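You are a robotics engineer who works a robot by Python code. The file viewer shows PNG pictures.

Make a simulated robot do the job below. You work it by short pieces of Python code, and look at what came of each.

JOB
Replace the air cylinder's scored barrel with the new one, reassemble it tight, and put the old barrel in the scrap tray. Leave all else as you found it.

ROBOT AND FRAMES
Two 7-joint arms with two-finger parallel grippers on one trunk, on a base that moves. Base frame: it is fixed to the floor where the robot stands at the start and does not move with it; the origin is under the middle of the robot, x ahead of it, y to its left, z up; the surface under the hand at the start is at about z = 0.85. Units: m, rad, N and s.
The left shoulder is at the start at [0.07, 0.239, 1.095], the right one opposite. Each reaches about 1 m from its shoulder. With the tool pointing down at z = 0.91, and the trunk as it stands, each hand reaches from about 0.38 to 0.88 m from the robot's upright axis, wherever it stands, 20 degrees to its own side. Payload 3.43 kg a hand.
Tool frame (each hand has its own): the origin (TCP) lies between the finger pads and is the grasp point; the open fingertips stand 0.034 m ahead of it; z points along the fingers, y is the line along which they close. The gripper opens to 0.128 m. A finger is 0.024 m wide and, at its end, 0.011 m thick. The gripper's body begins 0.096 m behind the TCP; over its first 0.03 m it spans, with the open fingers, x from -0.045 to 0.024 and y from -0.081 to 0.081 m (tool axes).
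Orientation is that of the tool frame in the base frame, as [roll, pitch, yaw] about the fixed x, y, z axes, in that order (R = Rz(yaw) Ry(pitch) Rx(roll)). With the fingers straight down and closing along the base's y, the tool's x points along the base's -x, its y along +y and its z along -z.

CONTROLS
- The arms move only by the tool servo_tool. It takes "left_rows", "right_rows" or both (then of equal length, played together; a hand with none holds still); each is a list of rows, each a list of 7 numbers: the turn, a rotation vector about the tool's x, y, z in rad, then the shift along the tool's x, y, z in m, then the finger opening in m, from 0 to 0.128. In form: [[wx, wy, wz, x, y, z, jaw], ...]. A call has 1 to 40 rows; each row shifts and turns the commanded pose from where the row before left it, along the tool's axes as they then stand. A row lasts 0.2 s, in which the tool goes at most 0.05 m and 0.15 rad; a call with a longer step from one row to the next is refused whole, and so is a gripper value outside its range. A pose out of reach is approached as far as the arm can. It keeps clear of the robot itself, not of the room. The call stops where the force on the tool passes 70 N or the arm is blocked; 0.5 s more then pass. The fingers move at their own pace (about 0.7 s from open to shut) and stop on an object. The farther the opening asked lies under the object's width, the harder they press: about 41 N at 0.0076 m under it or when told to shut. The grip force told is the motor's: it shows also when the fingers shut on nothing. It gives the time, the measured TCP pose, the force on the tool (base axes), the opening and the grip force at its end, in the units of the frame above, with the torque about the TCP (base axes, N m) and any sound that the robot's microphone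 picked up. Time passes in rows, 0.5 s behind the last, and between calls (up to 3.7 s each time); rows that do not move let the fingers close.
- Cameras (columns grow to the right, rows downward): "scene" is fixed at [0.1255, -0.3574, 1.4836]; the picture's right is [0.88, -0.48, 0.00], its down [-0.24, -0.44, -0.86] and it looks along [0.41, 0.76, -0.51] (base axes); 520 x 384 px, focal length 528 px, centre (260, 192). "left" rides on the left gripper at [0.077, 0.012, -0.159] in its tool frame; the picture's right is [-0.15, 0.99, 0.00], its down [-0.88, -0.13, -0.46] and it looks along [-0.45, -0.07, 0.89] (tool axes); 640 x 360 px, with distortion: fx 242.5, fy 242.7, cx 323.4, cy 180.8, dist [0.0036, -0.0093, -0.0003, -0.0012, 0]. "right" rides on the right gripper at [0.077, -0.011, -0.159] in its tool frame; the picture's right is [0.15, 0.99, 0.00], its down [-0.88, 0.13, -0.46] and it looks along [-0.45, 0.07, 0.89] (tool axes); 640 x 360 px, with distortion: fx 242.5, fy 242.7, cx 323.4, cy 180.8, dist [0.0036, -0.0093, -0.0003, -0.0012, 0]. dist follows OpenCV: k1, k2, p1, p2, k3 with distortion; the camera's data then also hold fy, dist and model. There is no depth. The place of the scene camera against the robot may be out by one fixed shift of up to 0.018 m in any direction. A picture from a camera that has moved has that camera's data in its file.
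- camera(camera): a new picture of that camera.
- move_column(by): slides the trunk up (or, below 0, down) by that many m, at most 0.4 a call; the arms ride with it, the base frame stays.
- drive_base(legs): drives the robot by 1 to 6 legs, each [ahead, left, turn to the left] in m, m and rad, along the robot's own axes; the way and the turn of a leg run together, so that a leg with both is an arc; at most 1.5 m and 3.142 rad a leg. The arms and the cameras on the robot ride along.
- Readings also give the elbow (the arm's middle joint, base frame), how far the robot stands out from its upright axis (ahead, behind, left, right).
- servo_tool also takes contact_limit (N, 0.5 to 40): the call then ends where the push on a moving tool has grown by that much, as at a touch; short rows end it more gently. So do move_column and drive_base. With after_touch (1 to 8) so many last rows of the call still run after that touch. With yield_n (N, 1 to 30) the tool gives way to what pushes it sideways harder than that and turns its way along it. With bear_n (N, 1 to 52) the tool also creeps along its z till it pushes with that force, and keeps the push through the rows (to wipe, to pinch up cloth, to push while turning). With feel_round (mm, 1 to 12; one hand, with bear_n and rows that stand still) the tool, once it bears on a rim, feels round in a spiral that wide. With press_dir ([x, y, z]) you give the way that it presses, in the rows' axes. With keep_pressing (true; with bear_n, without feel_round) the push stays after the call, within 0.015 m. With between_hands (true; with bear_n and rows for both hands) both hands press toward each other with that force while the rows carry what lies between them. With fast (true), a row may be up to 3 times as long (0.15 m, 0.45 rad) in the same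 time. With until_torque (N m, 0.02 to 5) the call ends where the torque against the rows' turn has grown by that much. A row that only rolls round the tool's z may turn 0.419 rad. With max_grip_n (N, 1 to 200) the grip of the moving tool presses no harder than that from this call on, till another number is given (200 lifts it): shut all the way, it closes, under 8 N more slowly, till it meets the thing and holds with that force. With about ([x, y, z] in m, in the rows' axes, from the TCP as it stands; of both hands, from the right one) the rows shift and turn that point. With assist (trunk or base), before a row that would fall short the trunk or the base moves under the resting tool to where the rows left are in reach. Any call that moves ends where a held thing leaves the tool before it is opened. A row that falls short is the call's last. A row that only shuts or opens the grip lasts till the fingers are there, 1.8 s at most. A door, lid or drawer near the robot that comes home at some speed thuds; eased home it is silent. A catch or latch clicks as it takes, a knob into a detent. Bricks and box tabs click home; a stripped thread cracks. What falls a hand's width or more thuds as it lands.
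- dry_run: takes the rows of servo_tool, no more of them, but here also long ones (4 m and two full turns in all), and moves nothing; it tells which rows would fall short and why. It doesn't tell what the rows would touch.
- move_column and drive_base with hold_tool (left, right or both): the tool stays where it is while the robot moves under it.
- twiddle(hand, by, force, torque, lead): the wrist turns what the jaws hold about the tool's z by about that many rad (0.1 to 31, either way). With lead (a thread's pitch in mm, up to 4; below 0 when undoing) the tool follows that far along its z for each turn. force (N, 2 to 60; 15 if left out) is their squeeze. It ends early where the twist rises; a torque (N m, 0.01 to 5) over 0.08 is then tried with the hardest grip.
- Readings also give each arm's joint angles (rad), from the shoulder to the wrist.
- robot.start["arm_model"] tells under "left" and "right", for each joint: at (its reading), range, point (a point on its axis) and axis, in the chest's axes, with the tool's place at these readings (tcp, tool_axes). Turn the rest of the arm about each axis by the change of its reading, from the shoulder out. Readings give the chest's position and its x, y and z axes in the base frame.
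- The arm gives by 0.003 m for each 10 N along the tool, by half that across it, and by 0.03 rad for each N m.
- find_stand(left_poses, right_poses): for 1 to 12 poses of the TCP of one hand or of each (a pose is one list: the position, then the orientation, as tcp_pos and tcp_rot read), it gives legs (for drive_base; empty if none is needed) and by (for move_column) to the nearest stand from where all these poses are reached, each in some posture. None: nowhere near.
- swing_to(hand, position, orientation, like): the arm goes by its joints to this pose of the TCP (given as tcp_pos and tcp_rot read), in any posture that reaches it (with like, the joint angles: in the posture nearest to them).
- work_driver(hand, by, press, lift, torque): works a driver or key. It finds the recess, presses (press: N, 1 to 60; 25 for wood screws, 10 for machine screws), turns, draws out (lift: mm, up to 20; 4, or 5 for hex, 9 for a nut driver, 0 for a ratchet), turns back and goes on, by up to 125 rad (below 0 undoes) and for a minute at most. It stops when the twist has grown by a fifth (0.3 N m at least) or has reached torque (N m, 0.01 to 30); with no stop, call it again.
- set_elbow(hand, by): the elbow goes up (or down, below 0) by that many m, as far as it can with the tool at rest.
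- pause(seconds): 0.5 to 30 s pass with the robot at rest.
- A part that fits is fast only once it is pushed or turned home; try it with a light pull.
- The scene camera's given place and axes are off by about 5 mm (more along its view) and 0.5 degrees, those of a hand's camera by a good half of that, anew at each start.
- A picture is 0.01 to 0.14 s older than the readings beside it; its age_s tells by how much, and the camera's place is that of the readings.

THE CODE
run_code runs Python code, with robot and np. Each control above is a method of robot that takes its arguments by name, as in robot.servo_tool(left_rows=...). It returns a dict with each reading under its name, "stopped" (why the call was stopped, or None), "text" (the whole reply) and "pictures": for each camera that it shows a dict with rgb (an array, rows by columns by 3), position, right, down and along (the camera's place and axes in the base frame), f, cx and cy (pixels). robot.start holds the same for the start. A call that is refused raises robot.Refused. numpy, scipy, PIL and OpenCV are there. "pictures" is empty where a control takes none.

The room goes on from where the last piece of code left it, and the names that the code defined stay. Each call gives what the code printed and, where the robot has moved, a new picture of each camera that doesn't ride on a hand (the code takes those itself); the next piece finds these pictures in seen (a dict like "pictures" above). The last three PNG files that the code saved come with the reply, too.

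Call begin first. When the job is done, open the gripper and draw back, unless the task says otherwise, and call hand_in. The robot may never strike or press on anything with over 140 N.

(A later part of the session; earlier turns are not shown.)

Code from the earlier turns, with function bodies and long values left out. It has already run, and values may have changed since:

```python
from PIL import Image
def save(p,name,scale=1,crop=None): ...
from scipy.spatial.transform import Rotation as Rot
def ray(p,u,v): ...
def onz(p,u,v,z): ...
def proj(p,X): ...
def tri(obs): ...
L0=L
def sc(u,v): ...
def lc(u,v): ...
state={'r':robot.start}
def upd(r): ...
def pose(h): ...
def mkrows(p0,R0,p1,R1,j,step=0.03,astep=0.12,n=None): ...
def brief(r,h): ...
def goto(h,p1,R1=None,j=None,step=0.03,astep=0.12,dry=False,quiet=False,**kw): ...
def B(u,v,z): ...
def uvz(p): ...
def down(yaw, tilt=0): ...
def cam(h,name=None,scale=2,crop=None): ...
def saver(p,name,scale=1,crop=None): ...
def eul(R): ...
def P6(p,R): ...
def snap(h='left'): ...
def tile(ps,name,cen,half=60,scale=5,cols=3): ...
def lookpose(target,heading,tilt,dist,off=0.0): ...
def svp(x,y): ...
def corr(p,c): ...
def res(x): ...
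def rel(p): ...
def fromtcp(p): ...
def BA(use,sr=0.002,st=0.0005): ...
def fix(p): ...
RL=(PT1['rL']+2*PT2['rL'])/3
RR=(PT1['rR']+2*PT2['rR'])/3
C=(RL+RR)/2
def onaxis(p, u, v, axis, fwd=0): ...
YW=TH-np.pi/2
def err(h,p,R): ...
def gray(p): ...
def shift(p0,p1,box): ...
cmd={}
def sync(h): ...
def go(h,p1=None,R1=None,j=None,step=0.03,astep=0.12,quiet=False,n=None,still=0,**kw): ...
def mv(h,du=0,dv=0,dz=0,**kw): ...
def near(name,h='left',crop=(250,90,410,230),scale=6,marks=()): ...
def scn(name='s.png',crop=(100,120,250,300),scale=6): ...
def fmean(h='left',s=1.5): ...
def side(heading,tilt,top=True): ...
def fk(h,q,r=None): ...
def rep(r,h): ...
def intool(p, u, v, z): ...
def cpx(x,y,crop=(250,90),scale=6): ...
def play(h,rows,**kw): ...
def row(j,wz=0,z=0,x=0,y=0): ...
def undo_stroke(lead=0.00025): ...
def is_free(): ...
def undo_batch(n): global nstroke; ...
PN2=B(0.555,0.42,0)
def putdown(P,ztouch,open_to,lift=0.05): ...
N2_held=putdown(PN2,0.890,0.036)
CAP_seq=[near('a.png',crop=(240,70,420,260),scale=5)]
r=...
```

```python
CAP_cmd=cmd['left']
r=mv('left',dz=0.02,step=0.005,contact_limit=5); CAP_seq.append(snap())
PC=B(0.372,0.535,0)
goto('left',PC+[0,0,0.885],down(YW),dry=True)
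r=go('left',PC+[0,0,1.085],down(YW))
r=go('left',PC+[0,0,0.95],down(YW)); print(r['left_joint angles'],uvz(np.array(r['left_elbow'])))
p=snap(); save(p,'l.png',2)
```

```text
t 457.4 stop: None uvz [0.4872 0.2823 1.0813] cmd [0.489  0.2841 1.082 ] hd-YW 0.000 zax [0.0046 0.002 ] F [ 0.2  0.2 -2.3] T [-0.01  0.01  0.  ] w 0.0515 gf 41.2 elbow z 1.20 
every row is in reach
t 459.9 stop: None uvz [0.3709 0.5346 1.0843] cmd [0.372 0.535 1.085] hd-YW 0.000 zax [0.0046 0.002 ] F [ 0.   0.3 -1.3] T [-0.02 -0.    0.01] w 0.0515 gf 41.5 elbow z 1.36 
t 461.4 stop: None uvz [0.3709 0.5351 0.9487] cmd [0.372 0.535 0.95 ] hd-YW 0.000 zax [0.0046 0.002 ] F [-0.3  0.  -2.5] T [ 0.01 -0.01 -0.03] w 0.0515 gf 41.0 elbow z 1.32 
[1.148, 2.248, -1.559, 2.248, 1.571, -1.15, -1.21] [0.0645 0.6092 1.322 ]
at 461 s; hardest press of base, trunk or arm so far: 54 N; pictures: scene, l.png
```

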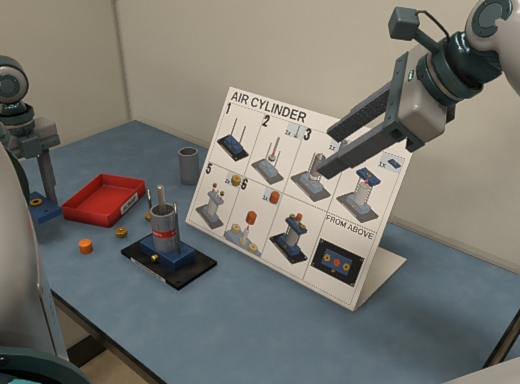

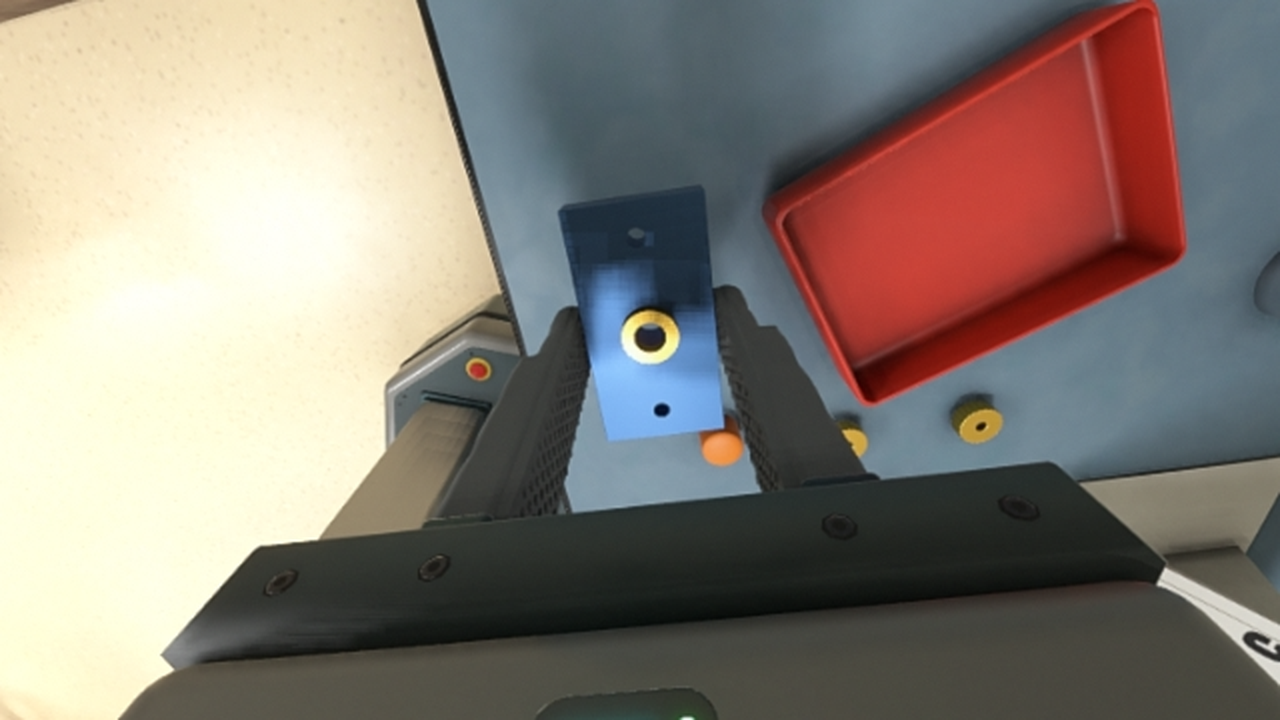

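```python
TRAYV=p
q=fix(p)
print([uvz(onz(q,x/2,y/2,0.88)) for x,y in [(765,210),(870,405),(1186,255),(1155,0)]])
print(tri([(q,870/2,403/2),(fix(dict(L0,tcp=np.array(robot.start['left_tcp_pos']),R=Rot.from_euler('xyz',robot.start['left_tcp_rot']).as_matrix())),882/2,22/2)]))
r=go('left',PC+[0,0,0.902],step=0.01,contact_limit=4)
if not r['stopped']: r=go('left',PC+[0,0,0.878],step=0.001,contact_limit=4)
print(fmean())
CAP_held=near('b.png',crop=(240,70,420,260),scale=5)
```

```text
[array([0.4287, 0.5671, 0.88  ]), array([0.4824, 0.4541, 0.88  ]), array([0.6291, 0.5175, 0.88  ]), array([0.5831, 0.6256, 0.88  ])]
(array([0.2902, 0.5928, 0.8783]), [0.0036, 0.0036])
t 463.7 stop: None uvz [0.3715 0.5357 0.9022] cmd [0.372 0.535 0.902] hd-YW 0.000 zax [0.0046 0.002 ] F [ 0.5  0.1 -1.6] T [0.   0.03 0.01] w 0.0515 gf 40.8 elbow z 1.31 
t 467.5 stop: touch stopped in row 16  uvz [0.3714 0.5359 0.8886] cmd [0.3714 0.5359 0.8886] hd-YW 0.000 zax [0.0046 0.002 ] F [ 0.  -0.5 -2.4] T [ 0.01 -0.04  0.03] w 0.0515 gf 41.2 elbow z 1.31 
(array([ 0.1873, -0.07  ,  0.8   ]), array([-0.0164, -0.0152,  0.01  ]))
at 469 s; hardest press of base, trunk or arm so far: 54 N; pictures: scene, b.png
```

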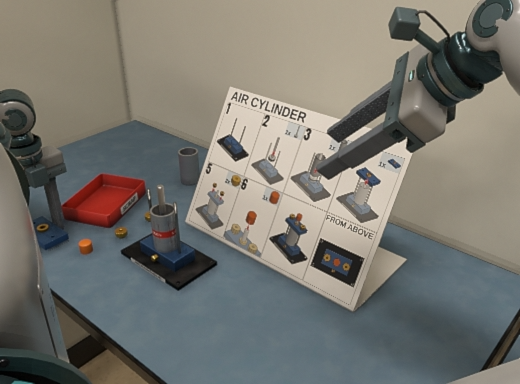

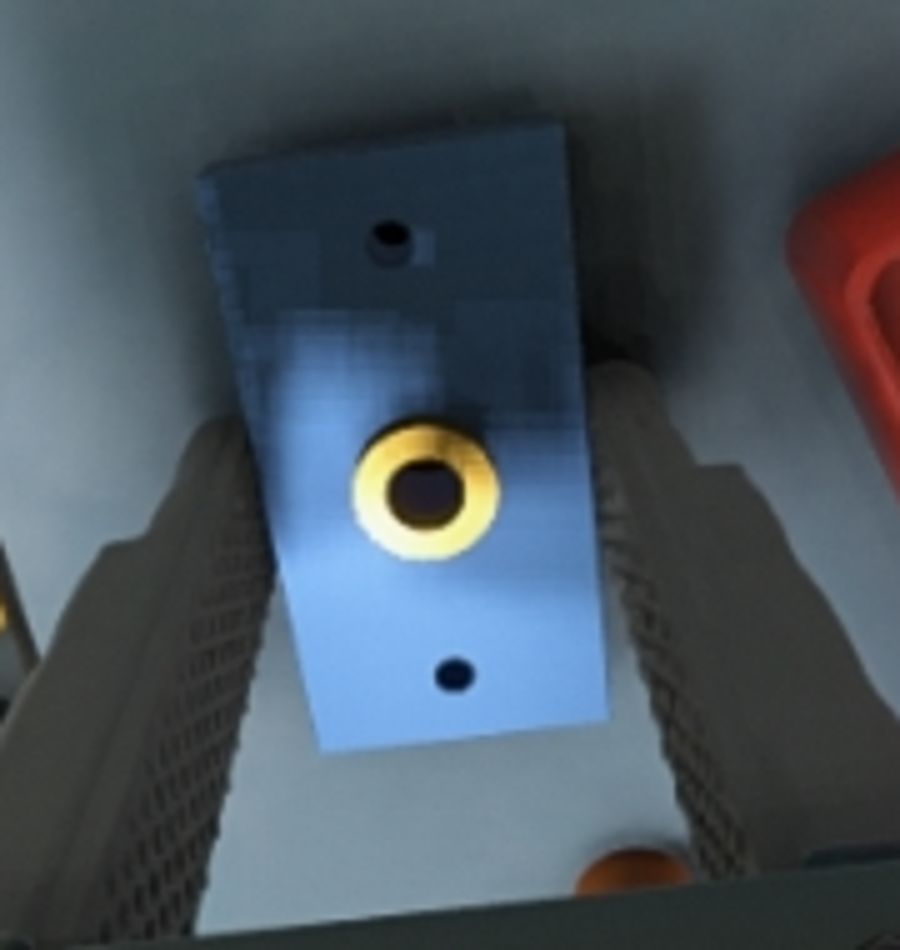

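```python
r=go('left',j=0.056,still=1,quiet=True); r=go('left',j=0.064,still=1)
CAP_open=near('a.png',crop=(240,70,420,260),scale=5)
r=mv('left',dz=0.04,step=0.01); CAP_up=snap()
r=go('left',PC+[0,0,1.08],down(YW),quiet=True)
r=go('left',C+[0,0,1.08],down(YW),j=0.066,quiet=True)
r=go('left',C+[0,0,1.02],down(YW),step=0.015)
OB1=near('b.png',crop=(240,70,420,260),scale=5,marks=[C+[0,0,1.015],RL,RR,C+[0,0,0.963]]); scn();
```

```text
t 470.5 stop: None uvz [0.3717 0.5341 0.8878] cmd [0.3714 0.5359 0.8886] hd-YW 0.001 zax [0.0016 0.003 ] F [-0.1 -0.6  0.7] T [ 0.02 -0.02 -0.01] w 0.0638 gf 0.1 elbow z 1.30 
t 472.0 stop: None uvz [0.3719 0.5353 0.9278] cmd [0.3714 0.5359 0.9286] hd-YW 0.001 zax [0.0016 0.003 ] F [-0.2 -0.2 -0.8] T [-0.02 -0.02 -0.03] w 0.0638 gf 0.1 elbow z 1.32 
t 477.8 stop: None uvz [0.4887 0.2818 1.0195] cmd [0.4883 0.2841 1.02  ] hd-YW 0.004 zax [-0.0006  0.002 ] F [-0.1  0.1 -0.6] T [-0.02 -0.02  0.02] w 0.0658 gf 0.0 elbow z 1.21
at 478 s; hardest press of base, trunk or arm so far: 54 N; pictures: scene, a.png, b.png, s.png
```

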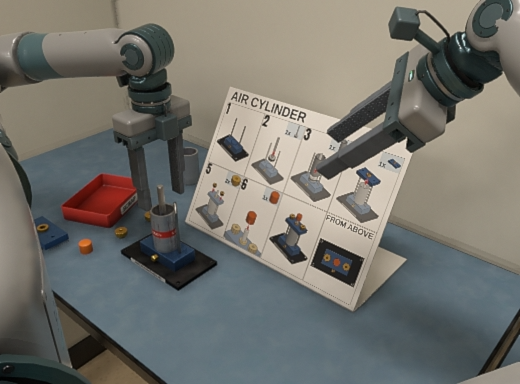

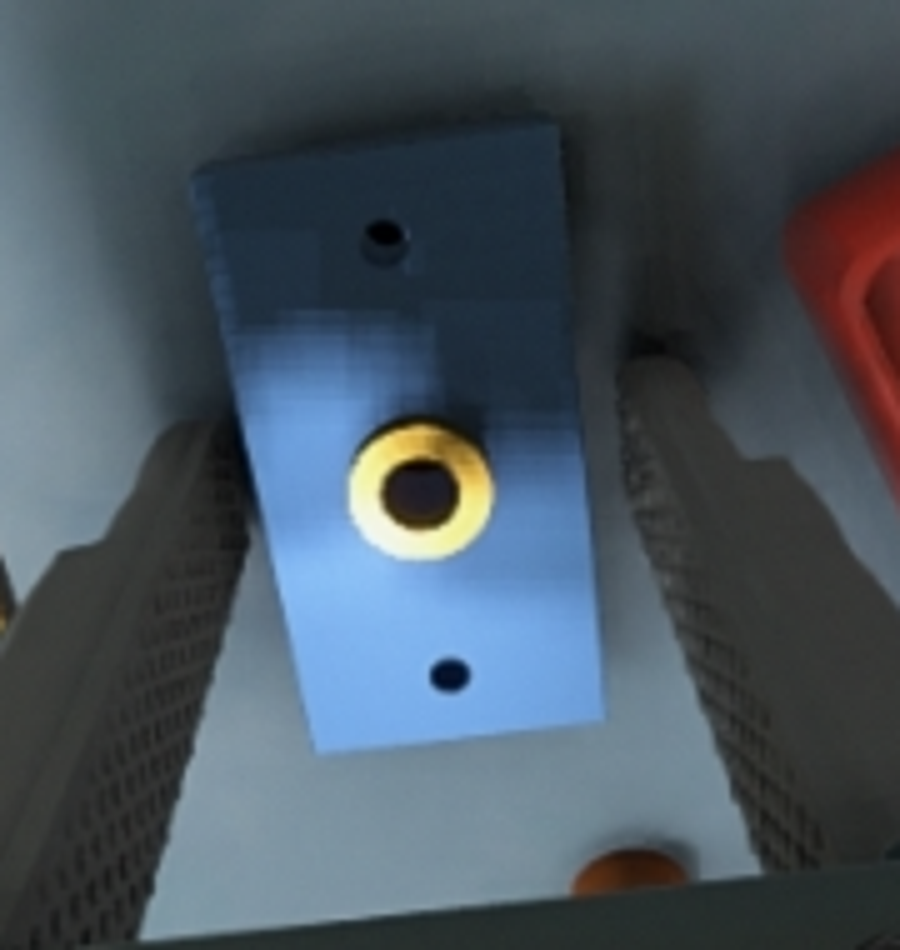

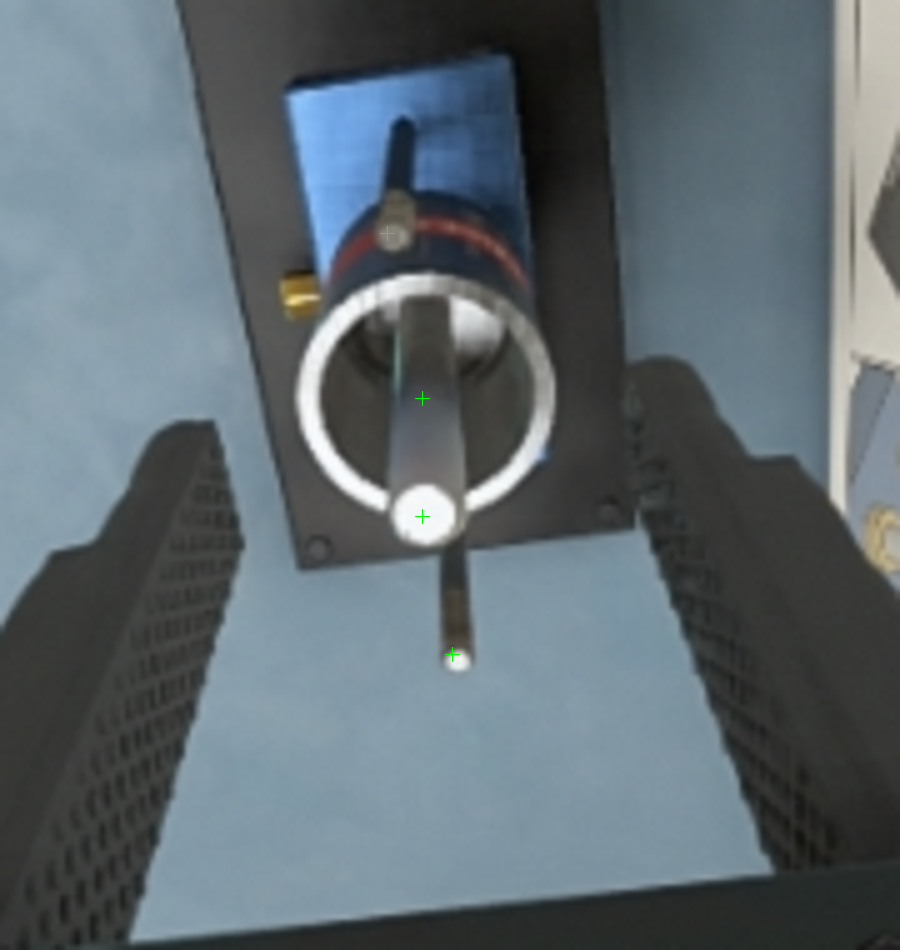

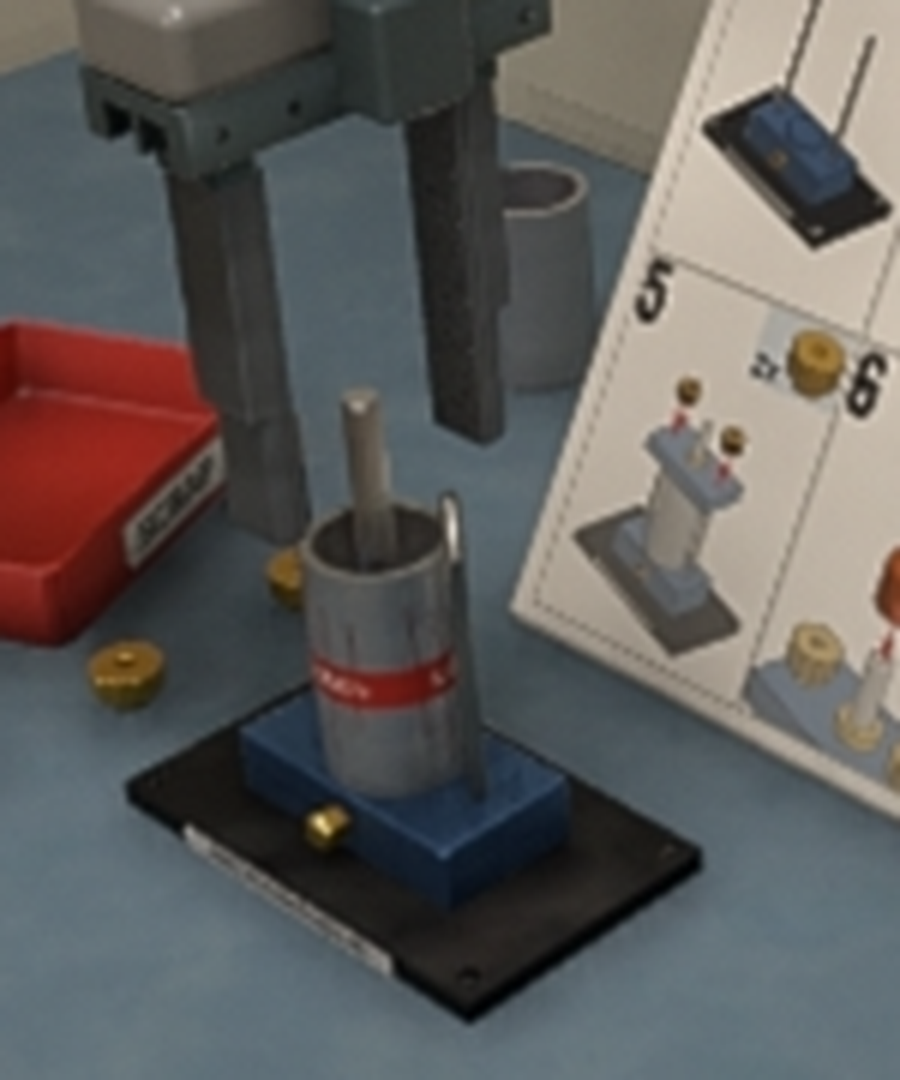

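```python
r=go('left',C+[0,0,0.962]+B(0.0004,0.0004,0),step=0.008,contact_limit=4)
r=go('left',j=0.052,still=1,quiet=True)
r=go('left',j=0.0,still=2,max_grip_n=30); F,T=fmean(); print(F,T)
BAR_seq=[near('a.png',crop=(240,70,420,280),scale=4)]
def ease(r,k=0.00012,dead=1.2):
    F=uvz(np.array(r['left_contact_force'])); return np.clip(F[:2]*k,-0.0006,0.0006)*(abs(F[:2])>dead)
r=state['r']
for i in range(5):
    c=ease(r)
    r=mv('left',du=c[0],dv=c[1],dz=0.003,step=0.001,still=3,contact_limit=8)
    BAR_seq.append(snap())
    if r['stopped']: break
p=near('b.png',crop=(240,70,420,280),scale=4); scn();
```

```text
t 480.6 stop: None uvz [0.4881 0.2829 0.9608] cmd [0.4887 0.2845 0.962 ] hd-YW 0.004 zax [-0.0006  0.002 ] F [ 0.4 -0.5  0.1] T [-0.05  0.02 -0.03] w 0.0658 gf 0.1 elbow z 1.20 
t 482.4 stop: None uvz [0.488  0.2845 0.9609] cmd [0.4887 0.2845 0.962 ] hd-YW 0.004 zax [-0.0026 -0.    ] F [ 0.3 -0.2  0.5] T [-0.01 -0.03 -0.02] w 0.0467 gf 24.7 elbow z 1.21 
[ 0.7388 -1.4506  0.8   ] [ 0.0059 -0.0129 -0.01  ]
t 485.5 stop: None uvz [0.4891 0.2834 0.9641] cmd [0.4887 0.2843 0.965 ] hd-YW 0.003 zax [-0.0036  0.002 ] F [-0.7  0.4 -1.1] T [ 0.07 -0.02 -0.01] w 0.0467 gf 25.0 elbow z 1.20 
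t 487.1 stop: None uvz [0.4888 0.2828 0.9668] cmd [0.4887 0.2843 0.968 ] hd-YW 0.003 zax [-0.0026 -0.    ] F [-0.3  1.  -0.3] T [ 0.05 -0.01  0.  ] w 0.0467 gf 24.7 elbow z 1.20 
t 488.7 stop: None uvz [0.4885 0.2836 0.9703] cmd [0.4887 0.2843 0.971 ] hd-YW 0.003 zax [-0.0036 -0.    ] F [-0.5 -0.8 -0.3] T [-0.03  0.03 -0.02] w 0.0467 gf 24.7 elbow z 1.21 
t 490.3 stop: None uvz [0.4908 0.2822 0.9752] cmd [0.4887 0.2843 0.974 ] hd-YW 0.003 zax [-0.0036 -0.    ] F [ 0.6 -0.7 -0.8] T [0.02 0.02 0.  ] w 0.0467 gf 24.6 elbow z 1.21 
t 491.9 stop: None uvz [0.4892 0.2825 0.9766] cmd [0.4887 0.2843 0.977 ] hd-YW 0.003 zax [-0.0036 -0.    ] F [-0.9 -0.3 -1.7] T [-0.05  0.05 -0.03] w 0.0467 gf 25.0 elbow z 1.21
at 492 s; hardest press of base, trunk or arm so far: 54 N; pictures: scene, a.png, b.png, s.png
```

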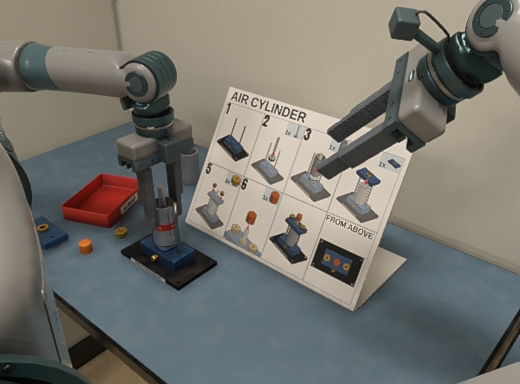

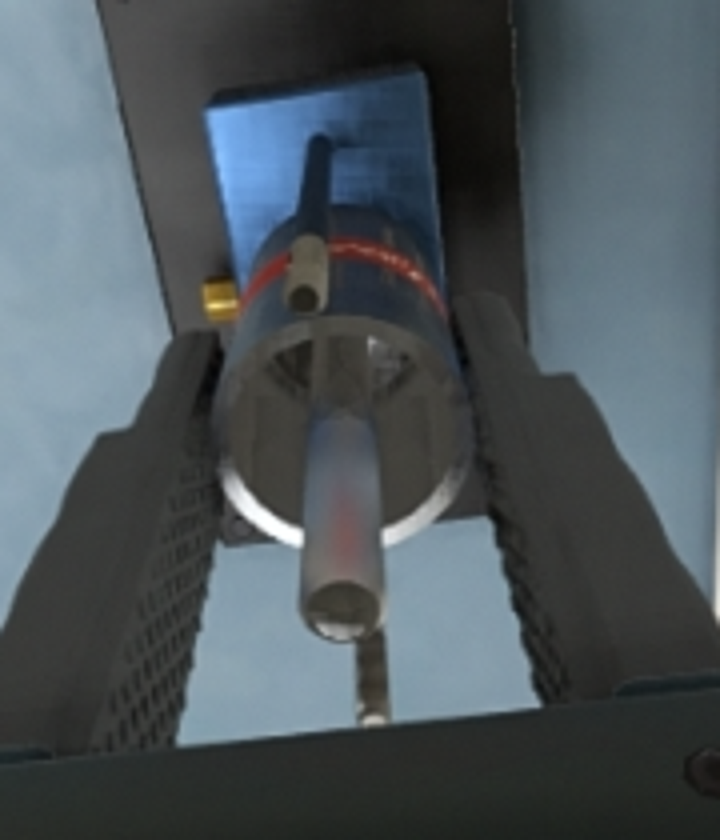

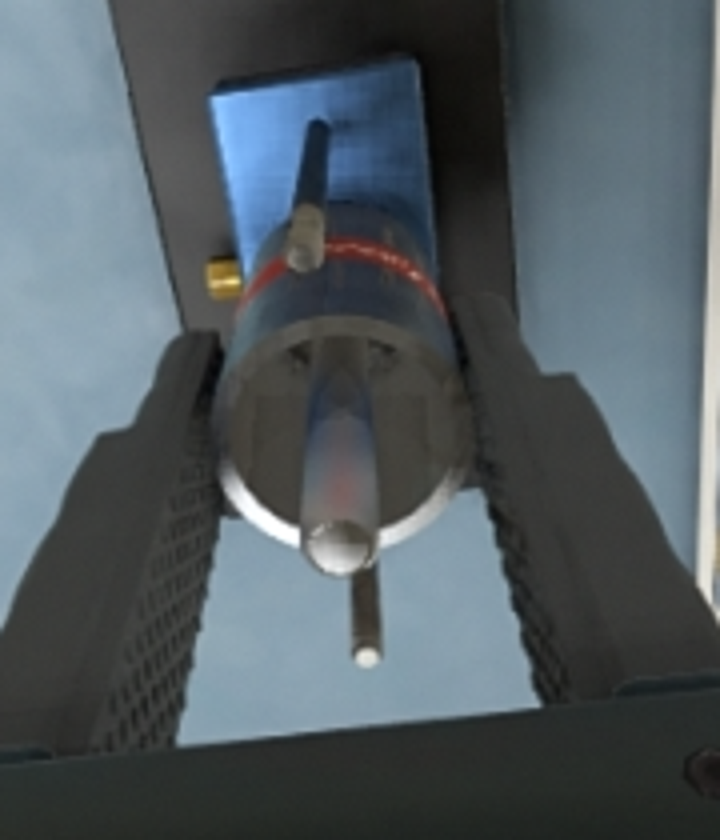

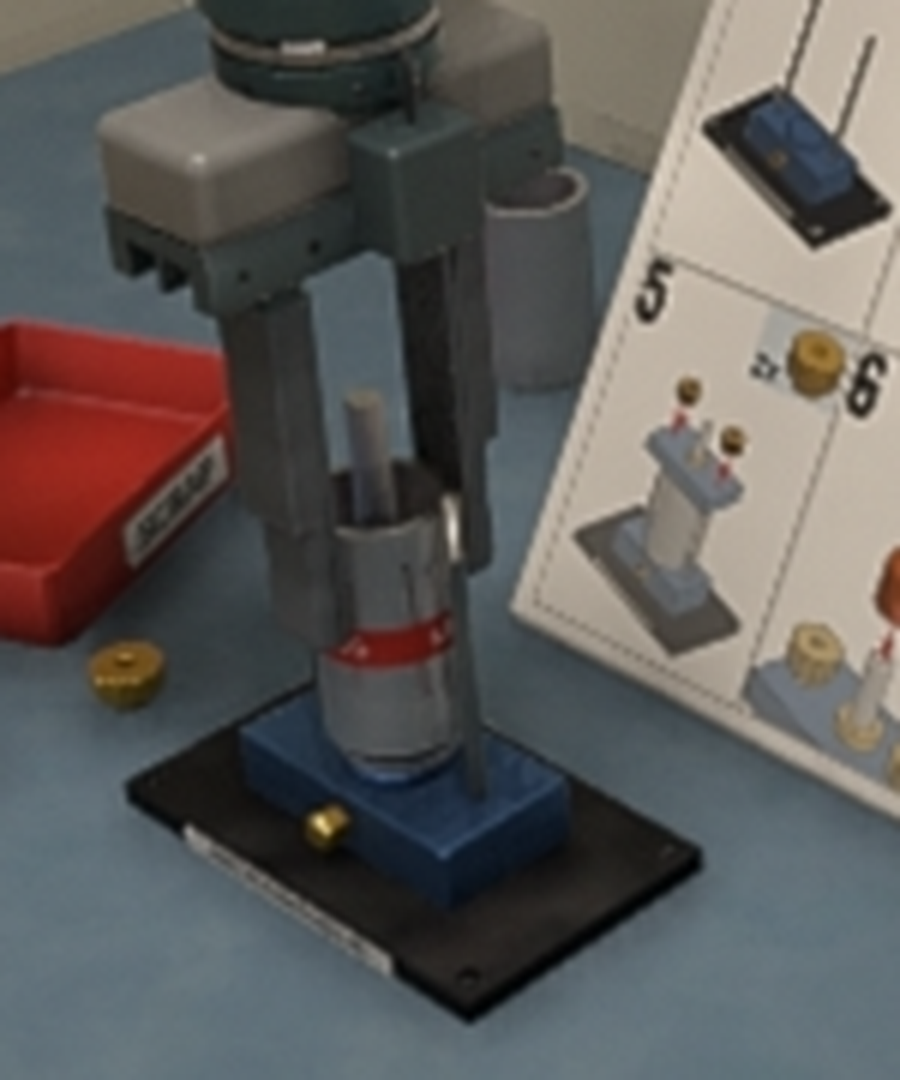

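```python
for dz in (0.004,0.004,0.01,0.03,0.04,0.04,0.02):
    r=mv('left',dz=dz,step=0.002 if dz<0.02 else 0.005,contact_limit=4)
    BAR_seq.append(snap())
    if r['stopped']: break
BAR_cmd=cmd['left']
p=near('b.png',crop=(240,70,420,280),scale=4); scn(crop=(100,100,250,300),scale=5);
```

```text
t 493.0 stop: None uvz [0.4896 0.2825 0.9798] cmd [0.4887 0.2843 0.981 ] hd-YW 0.003 zax [-0.0026 -0.    ] F [-0.1 -0.5 -0.9] T [ 0.01 -0.01 -0.02] w 0.0467 gf 24.8 elbow z 1.20 
t 494.2 stop: None uvz [0.4891 0.2837 0.985 ] cmd [0.4887 0.2843 0.985 ] hd-YW 0.003 zax [-0.0036 -0.    ] F [ 1.1  0.2 -0.4] T [0.02 0.02 0.  ] w 0.0467 gf 24.6 elbow z 1.21 
t 495.9 stop: None uvz [0.4888 0.2826 0.9953] cmd [0.4887 0.2843 0.995 ] hd-YW 0.003 zax [-0.0026 -0.    ] F [-0.3  1.2 -1.4] T [ 0.03 -0.   -0.02] w 0.0467 gf 25.0 elbow z 1.21 
t 497.6 stop: None uvz [0.4877 0.2826 1.0255] cmd [0.4887 0.2843 1.025 ] hd-YW 0.003 zax [-0.0026 -0.    ] F [-0.  -0.4 -1.4] T [0.   0.03 0.  ] w 0.0467 gf 24.4 elbow z 1.21 
t 500.0 stop: None uvz [0.491  0.2836 1.0652] cmd [0.4887 0.2843 1.065 ] hd-YW 0.003 zax [-0.0026  0.001 ] F [ 0.6  0.8 -1. ] T [ 0.02 -0.02 -0.03] w 0.0467 gf 24.4 elbow z 1.20 
t 502.2 stop: None uvz [0.4894 0.2836 1.1053] cmd [0.4887 0.2843 1.105 ] hd-YW 0.003 zax [-0.0016  0.003 ] F [-0.   0.2 -0.5] T [ 0.01 -0.01  0.  ] w 0.0467 gf 24.7 elbow z 1.20 
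t 503.7 stop: None uvz [0.4894 0.2829 1.1246] cmd [0.4887 0.2843 1.125 ] hd-YW 0.003 zax [-0.0016  0.003 ] F [-0.3 -0.5 -1. ] T [ 0.03  0.01 -0.02] w 0.0467 gf 24.3 elbow z 1.21
at 504 s; hardest press of base, trunk or arm so far: 54 N; pictures: scene, b.png, s.png
```

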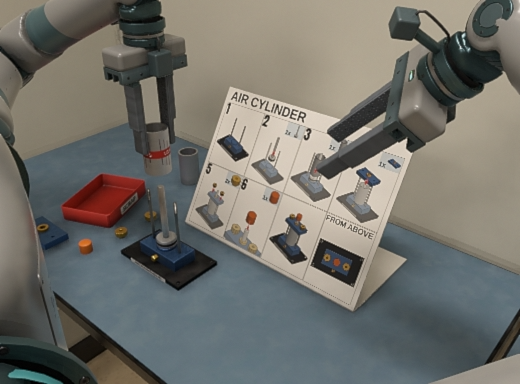

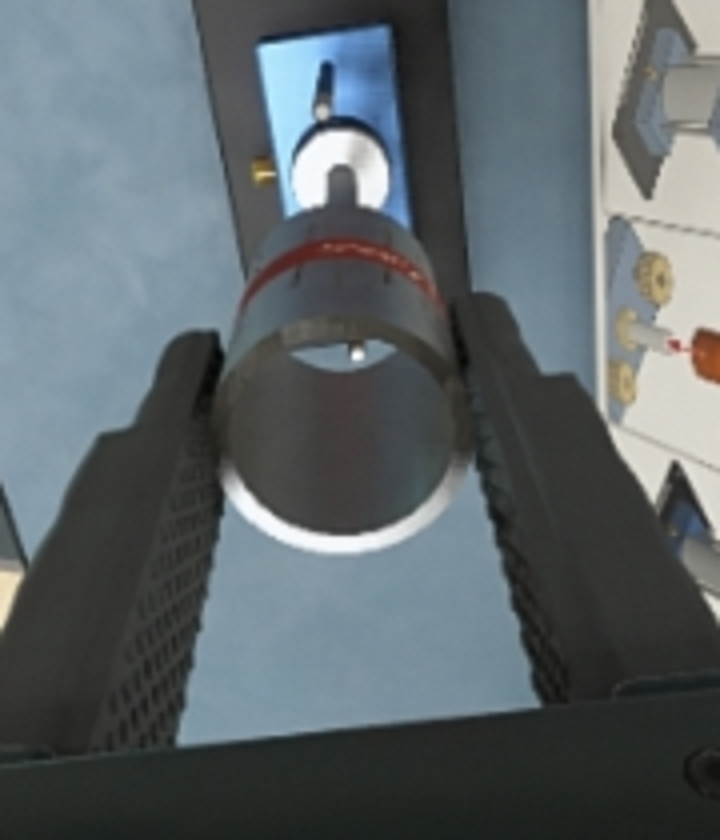

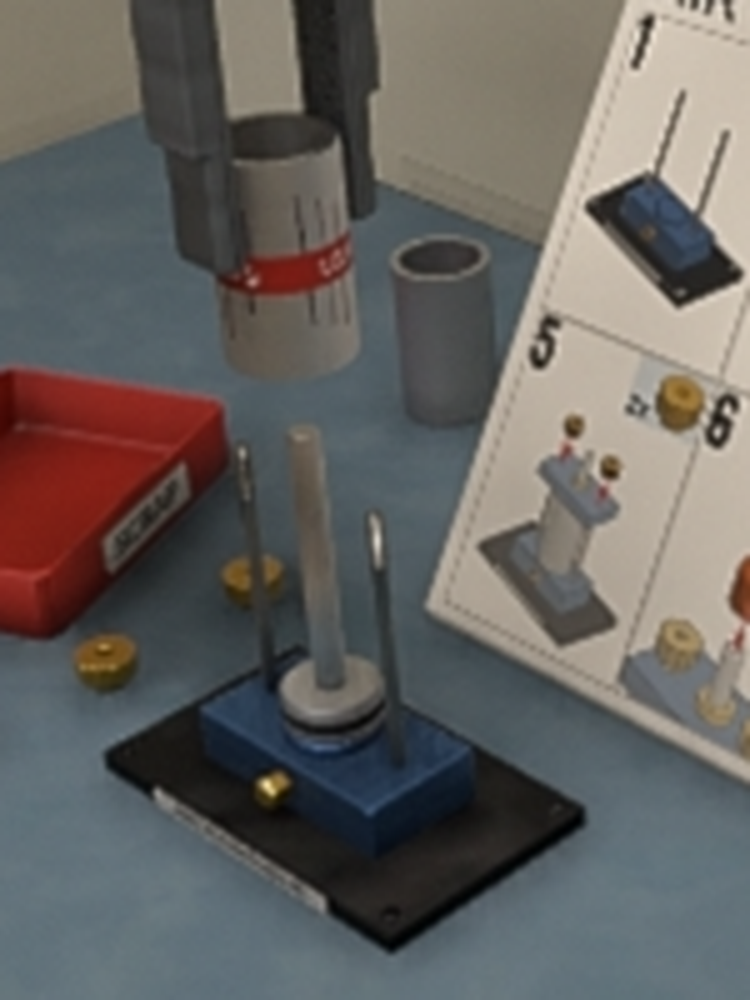

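```python
PTY=B(0.531,0.541,0)
r=go('left',PTY+[0,0,1.125],down(YW))
r=go('left',PTY+[0,0,0.985],down(YW)); print(r['left_joint angles'],uvz(np.array(r['left_elbow'])))
p=snap(); save(p,'l.png',2); NBV=[p]
r=go('left',PTY+[0,0,0.945],step=0.008,contact_limit=3)
if not r['stopped']: r=go('left',PTY+[0,0,0.92],step=0.001,contact_limit=3)
print(fmean())
p=snap(); save(p,'a.png',2)
```

```text
t 506.1 stop: None uvz [0.5306 0.5408 1.1254] cmd [0.531 0.541 1.125] hd-YW 0.003 zax [-0.0016  0.003 ] F [-0.2 -0.2 -1.1] T [0.02 0.02 0.01] w 0.0467 gf 24.4 elbow z 1.33 
t 507.6 stop: None uvz [0.5323 0.5387 0.984 ] cmd [0.531 0.541 0.985] hd-YW 0.003 zax [-0.0016  0.003 ] F [ 0.2 -0.5 -1.4] T [-0.01 -0.02 -0.02] w 0.0467 gf 24.7 elbow z 1.31 
[0.909, 1.93, -1.157, 1.888, 1.714, -1.3, -1.223] [0.213  0.6151 1.3091]
t 509.7 stop: None uvz [0.5303 0.5388 0.9456] cmd [0.531 0.541 0.945] hd-YW 0.003 zax [-0.0026  0.003 ] F [-0.2  0.2 -0.7] T [-0.04  0.01  0.  ] w 0.0467 gf 24.5 elbow z 1.30 
t 513.2 stop: touch stopped in row 15  uvz [0.5314 0.5386 0.9314] cmd [0.5314 0.5386 0.9314] hd-YW 0.003 zax [-0.0026  0.003 ] F [ 0.   0.  -0.6] T [0.02 0.02 0.03] w 0.0467 gf 24.5 elbow z 1.30 
(array([ 0.9725, -1.1109, -0.2   ]), array([ 0.0047, -0.0445,  0.01  ]))
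at 515 s; hardest press of base, trunk or arm so far: 54 N; pictures: scene, l.png, a.png
```

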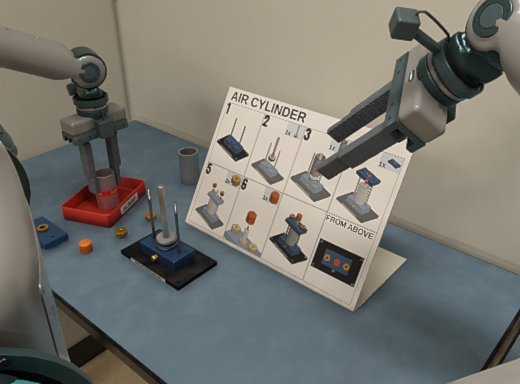

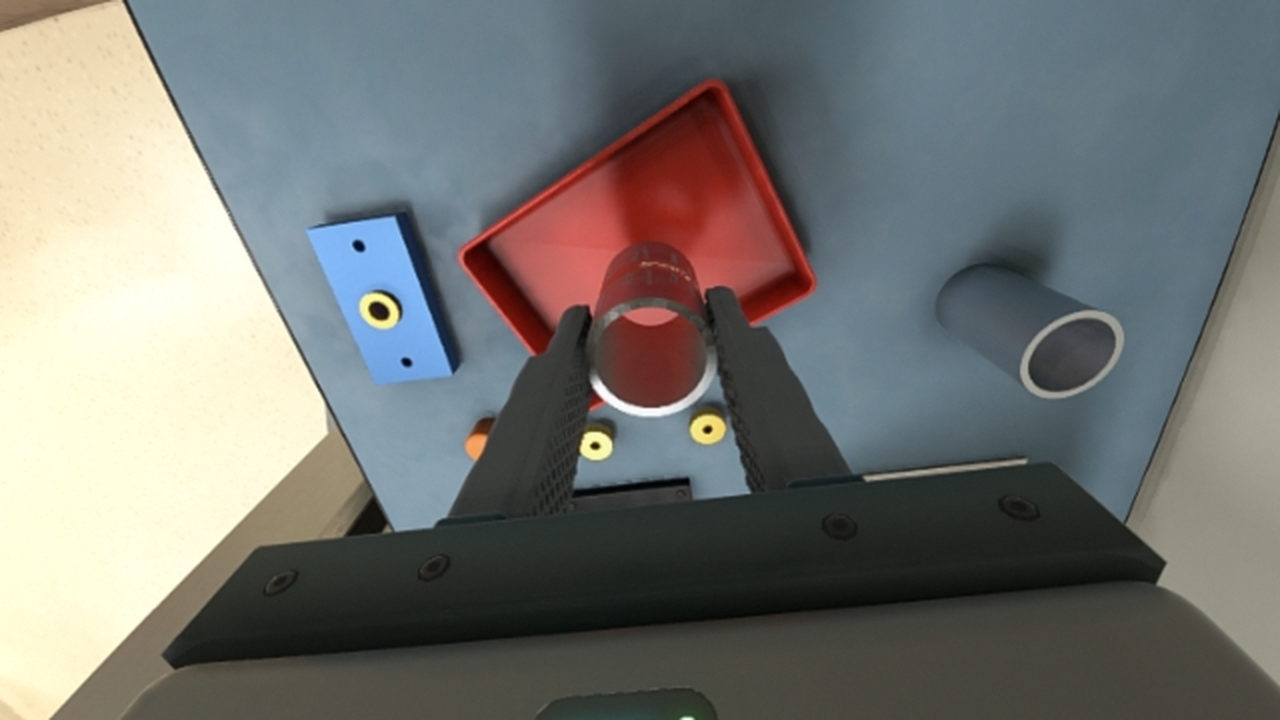

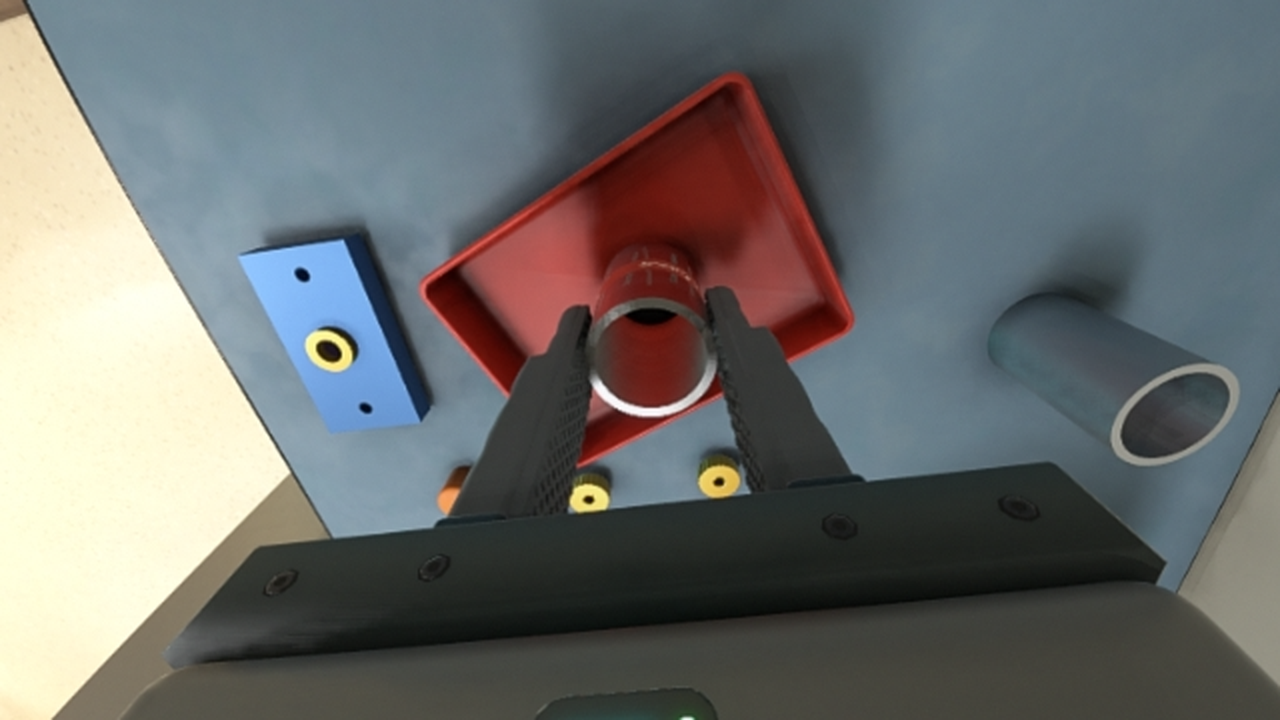

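```python
NBV.append(p)
r=go('left',j=0.052,still=1,quiet=True); r=go('left',j=0.066,still=1)
r=mv('left',dz=0.05,step=0.01); r=mv('left',dz=0.04)
a=onz(fix(NBV[0]),1072/2,354/2,0.93); b=onz(fix(NBV[1]),1175/2,414/2,0.93); print(uvz(a),uvz(b))
NB=(a+b)/2*[1,1,0]
goto('left',NB+[0,0,0.929],down(YW),dry=True)
r=go('left',NB+[0,0,1.02],down(YW),j=0.07); print(r['left_joint angles'],uvz(np.array(r['left_elbow'])))
r=go('left',NB+[0,0,0.987],down(YW),step=0.01)
p=near('b.png',crop=(240,70,420,260),scale=5,marks=[NB+[0,0,0.93]]); save(p,'l.png',2)
```

```text
t 516.4 stop: None uvz [0.5315 0.5407 0.9329] cmd [0.5314 0.5386 0.9314] hd-YW 0.003 zax [-0.0026  0.001 ] F [-0.7  0.1  0. ] T [-0.   -0.01  0.04] w 0.0663 gf 0.0 elbow z 1.30 
t 518.2 stop: None uvz [0.5313 0.5408 0.9809] cmd [0.5314 0.5386 0.9814] hd-YW 0.003 zax [-0.0026  0.001 ] F [ 0.1  1.  -0.7] T [0.04 0.01 0.02] w 0.0663 gf 0.1 elbow z 1.31 
t 519.2 stop: None uvz [0.5303 0.5404 1.02  ] cmd [0.5314 0.5386 1.0214] hd-YW 0.003 zax [-0.0026  0.001 ] F [ 0.1 -0.3  0.3] T [ 0.03 -0.    0.  ] w 0.0663 gf 0.1 elbow z 1.32 
[0.7329 0.4847 0.93  ] [0.7323 0.485  0.93  ]
every row is in reach
t 521.3 stop: None uvz [0.7322 0.4844 1.0198] cmd [0.7326 0.4848 1.02  ] hd-YW -0.006 zax [-0.0026 -0.005 ] F [ 0.   0.1 -0.2] T [ 0.01 -0.05 -0.03] w 0.0703 gf 0.0 elbow z 1.18 
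[1.051, 1.332, -0.77, 1.323, 1.381, -1.82, -1.299] [0.4056 0.5415 1.1801]
t 523.0 stop: None uvz [0.7312 0.486  0.9868] cmd [0.7326 0.4848 0.987 ] hd-YW -0.006 zax [-0.0006 -0.006 ] F [-0.2  0.2  0.7] T [ 0.    0.   -0.01] w 0.0703 gf 0.1 elbow z 1.18
at 523 s; hardest press of base, trunk or arm so far: 54 N; pictures: scene, b.png, l.png
```

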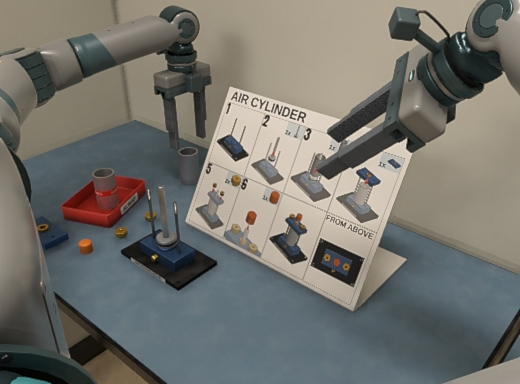

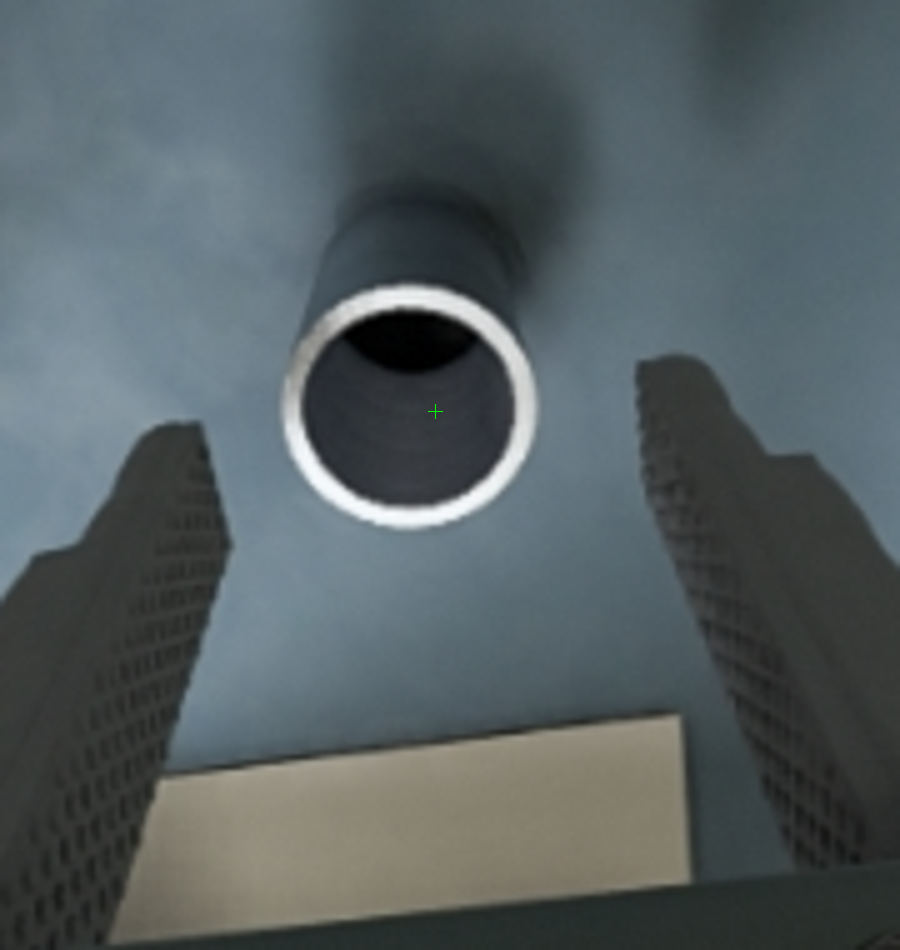

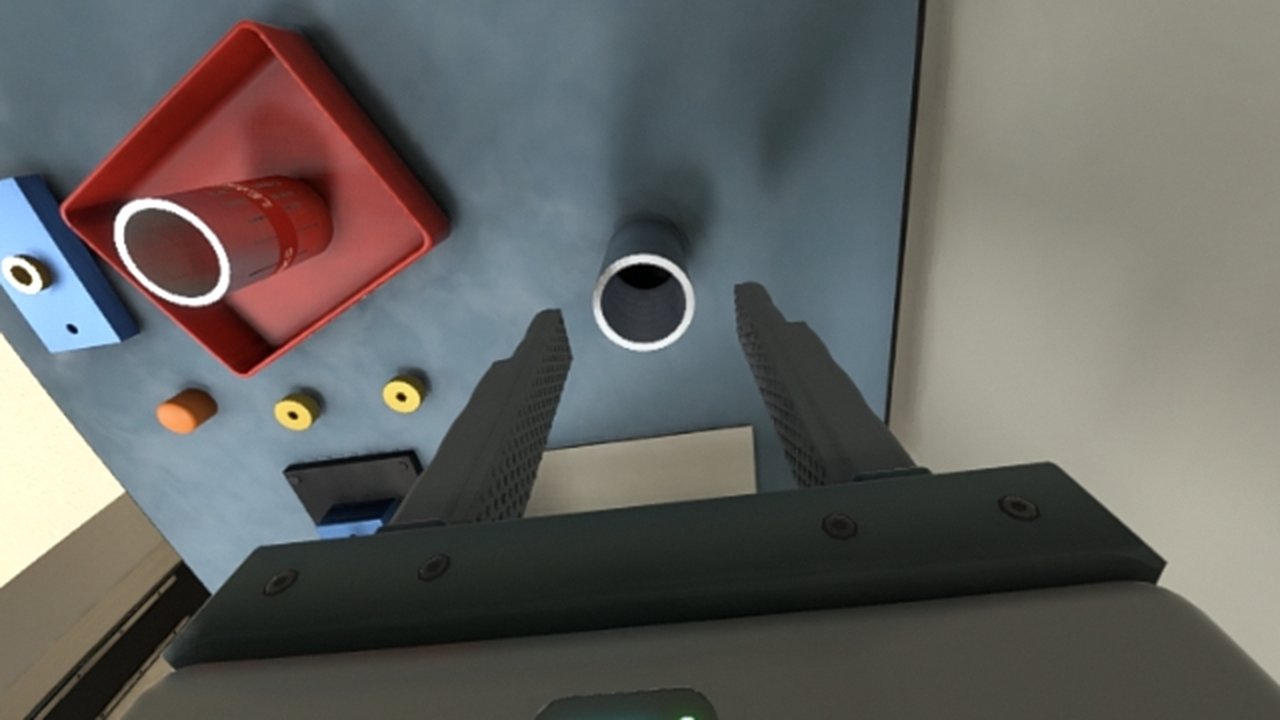

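```python
def px5(x,y): return cpx(x,y,(240,70),5)
d=intool(p,*px5(410,407),0.93); d0=intool(OB1,*px5(426,398),0.963); print(d,d0)
r=mv('left',du=d[1],dv=d[0],quiet=True)
r=mv('left',dz=-0.058,step=0.008,contact_limit=3)
r=go('left',j=0.056,still=1,quiet=True)
p=near('a.png',crop=(240,70,420,280),scale=4)
Image.fromarray(BAR_seq[-1]['rgb']).crop((240,70,420,280)).resize((720,840),Image.BICUBIC).save('b.png')
```

```text
[ 0.0007 -0.0031  0.0568] [0.0022 0.0002 0.0565]
t 526.6 stop: None uvz [0.7289 0.4844 0.9286] cmd [0.7295 0.4856 0.929 ] hd-YW -0.004 zax [ 0.0006 -0.004 ] F [ 0.6 -0.3 -0.7] T [0.01 0.02 0.02] w 0.0703 gf 0.1 elbow z 1.16
at 527 s; hardest press of base, trunk or arm so far: 54 N; pictures: scene, a.png, b.png
```

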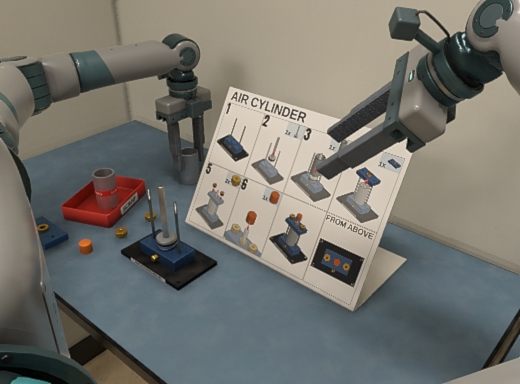

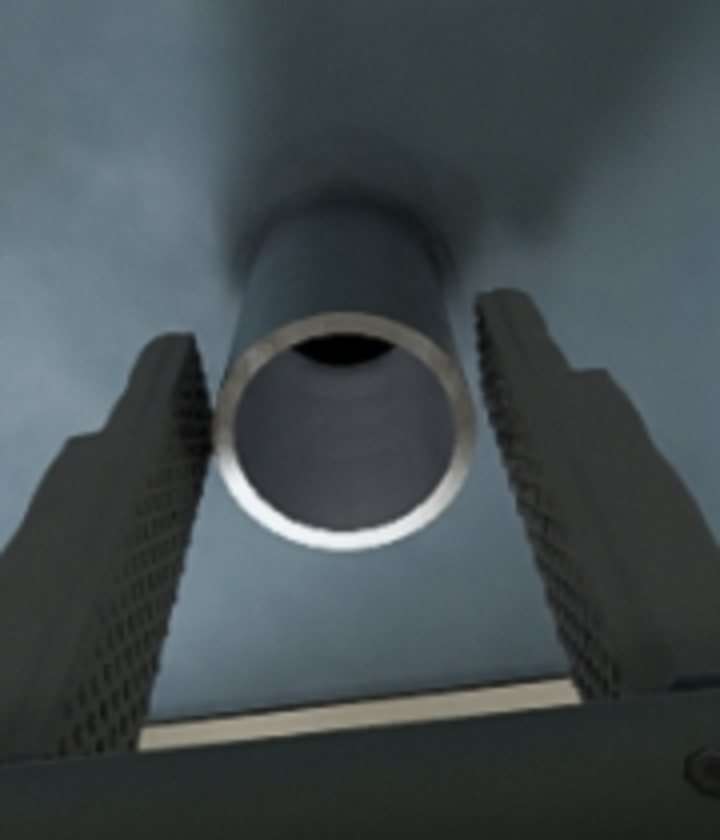

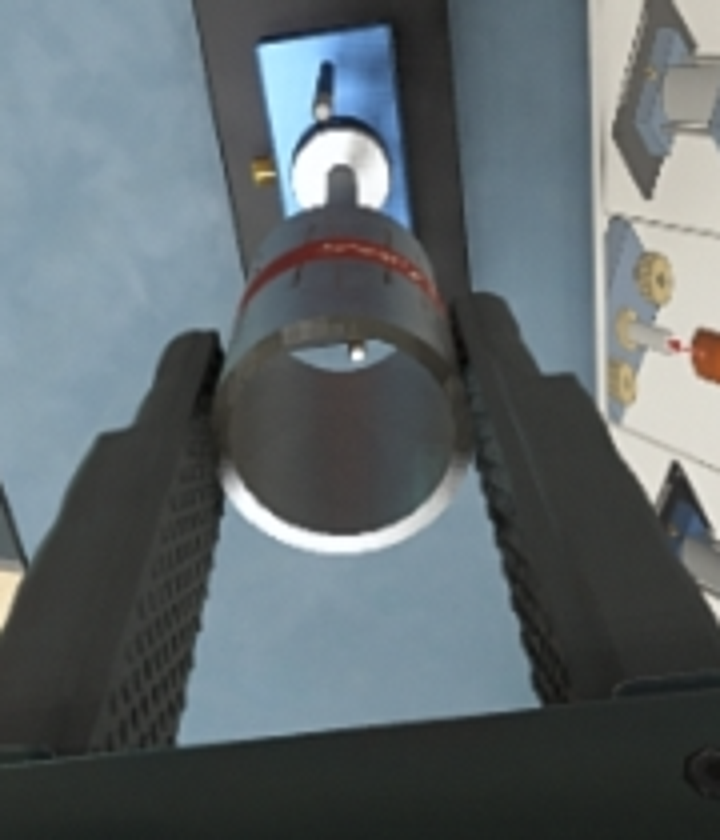

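```python
r=mv('left',dv=0.0005,quiet=True)
r=go('left',j=0.05,still=1,quiet=True)
r=go('left',j=0.0,still=2,max_grip_n=30)
assert 0.044<r['left_grip_width']<0.05
r=mv('left',dz=0.02,step=0.005)
r=go('left',B(0.70,0.485,1.06),quiet=True)
r=go('left',B(0.52,0.46,1.125),quiet=True)
r=go('left',BAR_cmd[0],BAR_cmd[1],still=2); print(r['left_joint angles'])
p=near('a.png',crop=(240,70,420,280),scale=4); scn(crop=(100,100,250,300),scale=5);
```

```text
t 529.9 stop: None uvz [0.7292 0.4864 0.9289] cmd [0.7295 0.4861 0.929 ] hd-YW -0.005 zax [-0.0056 -0.004 ] F [ 0.5  0.1 -0.7] T [-0.02  0.02  0.  ] w 0.0458 gf 24.3 elbow z 1.16 
t 531.3 stop: None uvz [0.7286 0.4846 0.9492] cmd [0.7295 0.4861 0.949 ] hd-YW -0.005 zax [-0.0036 -0.004 ] F [ 0.4 -0.7  0.1] T [ 0.01 -0.01  0.  ] w 0.0458 gf 25.3 elbow z 1.17 
t 536.7 stop: None uvz [0.4876 0.2882 1.1262] cmd [0.4887 0.2843 1.125 ] hd-YW -0.005 zax [0.0006 0.001 ] F [-0.5  0.2 -0.3] T [-0.01  0.01  0.02] w 0.0458 gf 24.6 elbow z 1.22 
[1.019, 1.436, -0.489, 2.337, 1.904, -1.998, -0.284]
at 537 s; hardest press of base, trunk or arm so far: 54 N; pictures: scene, a.png, s.png
```

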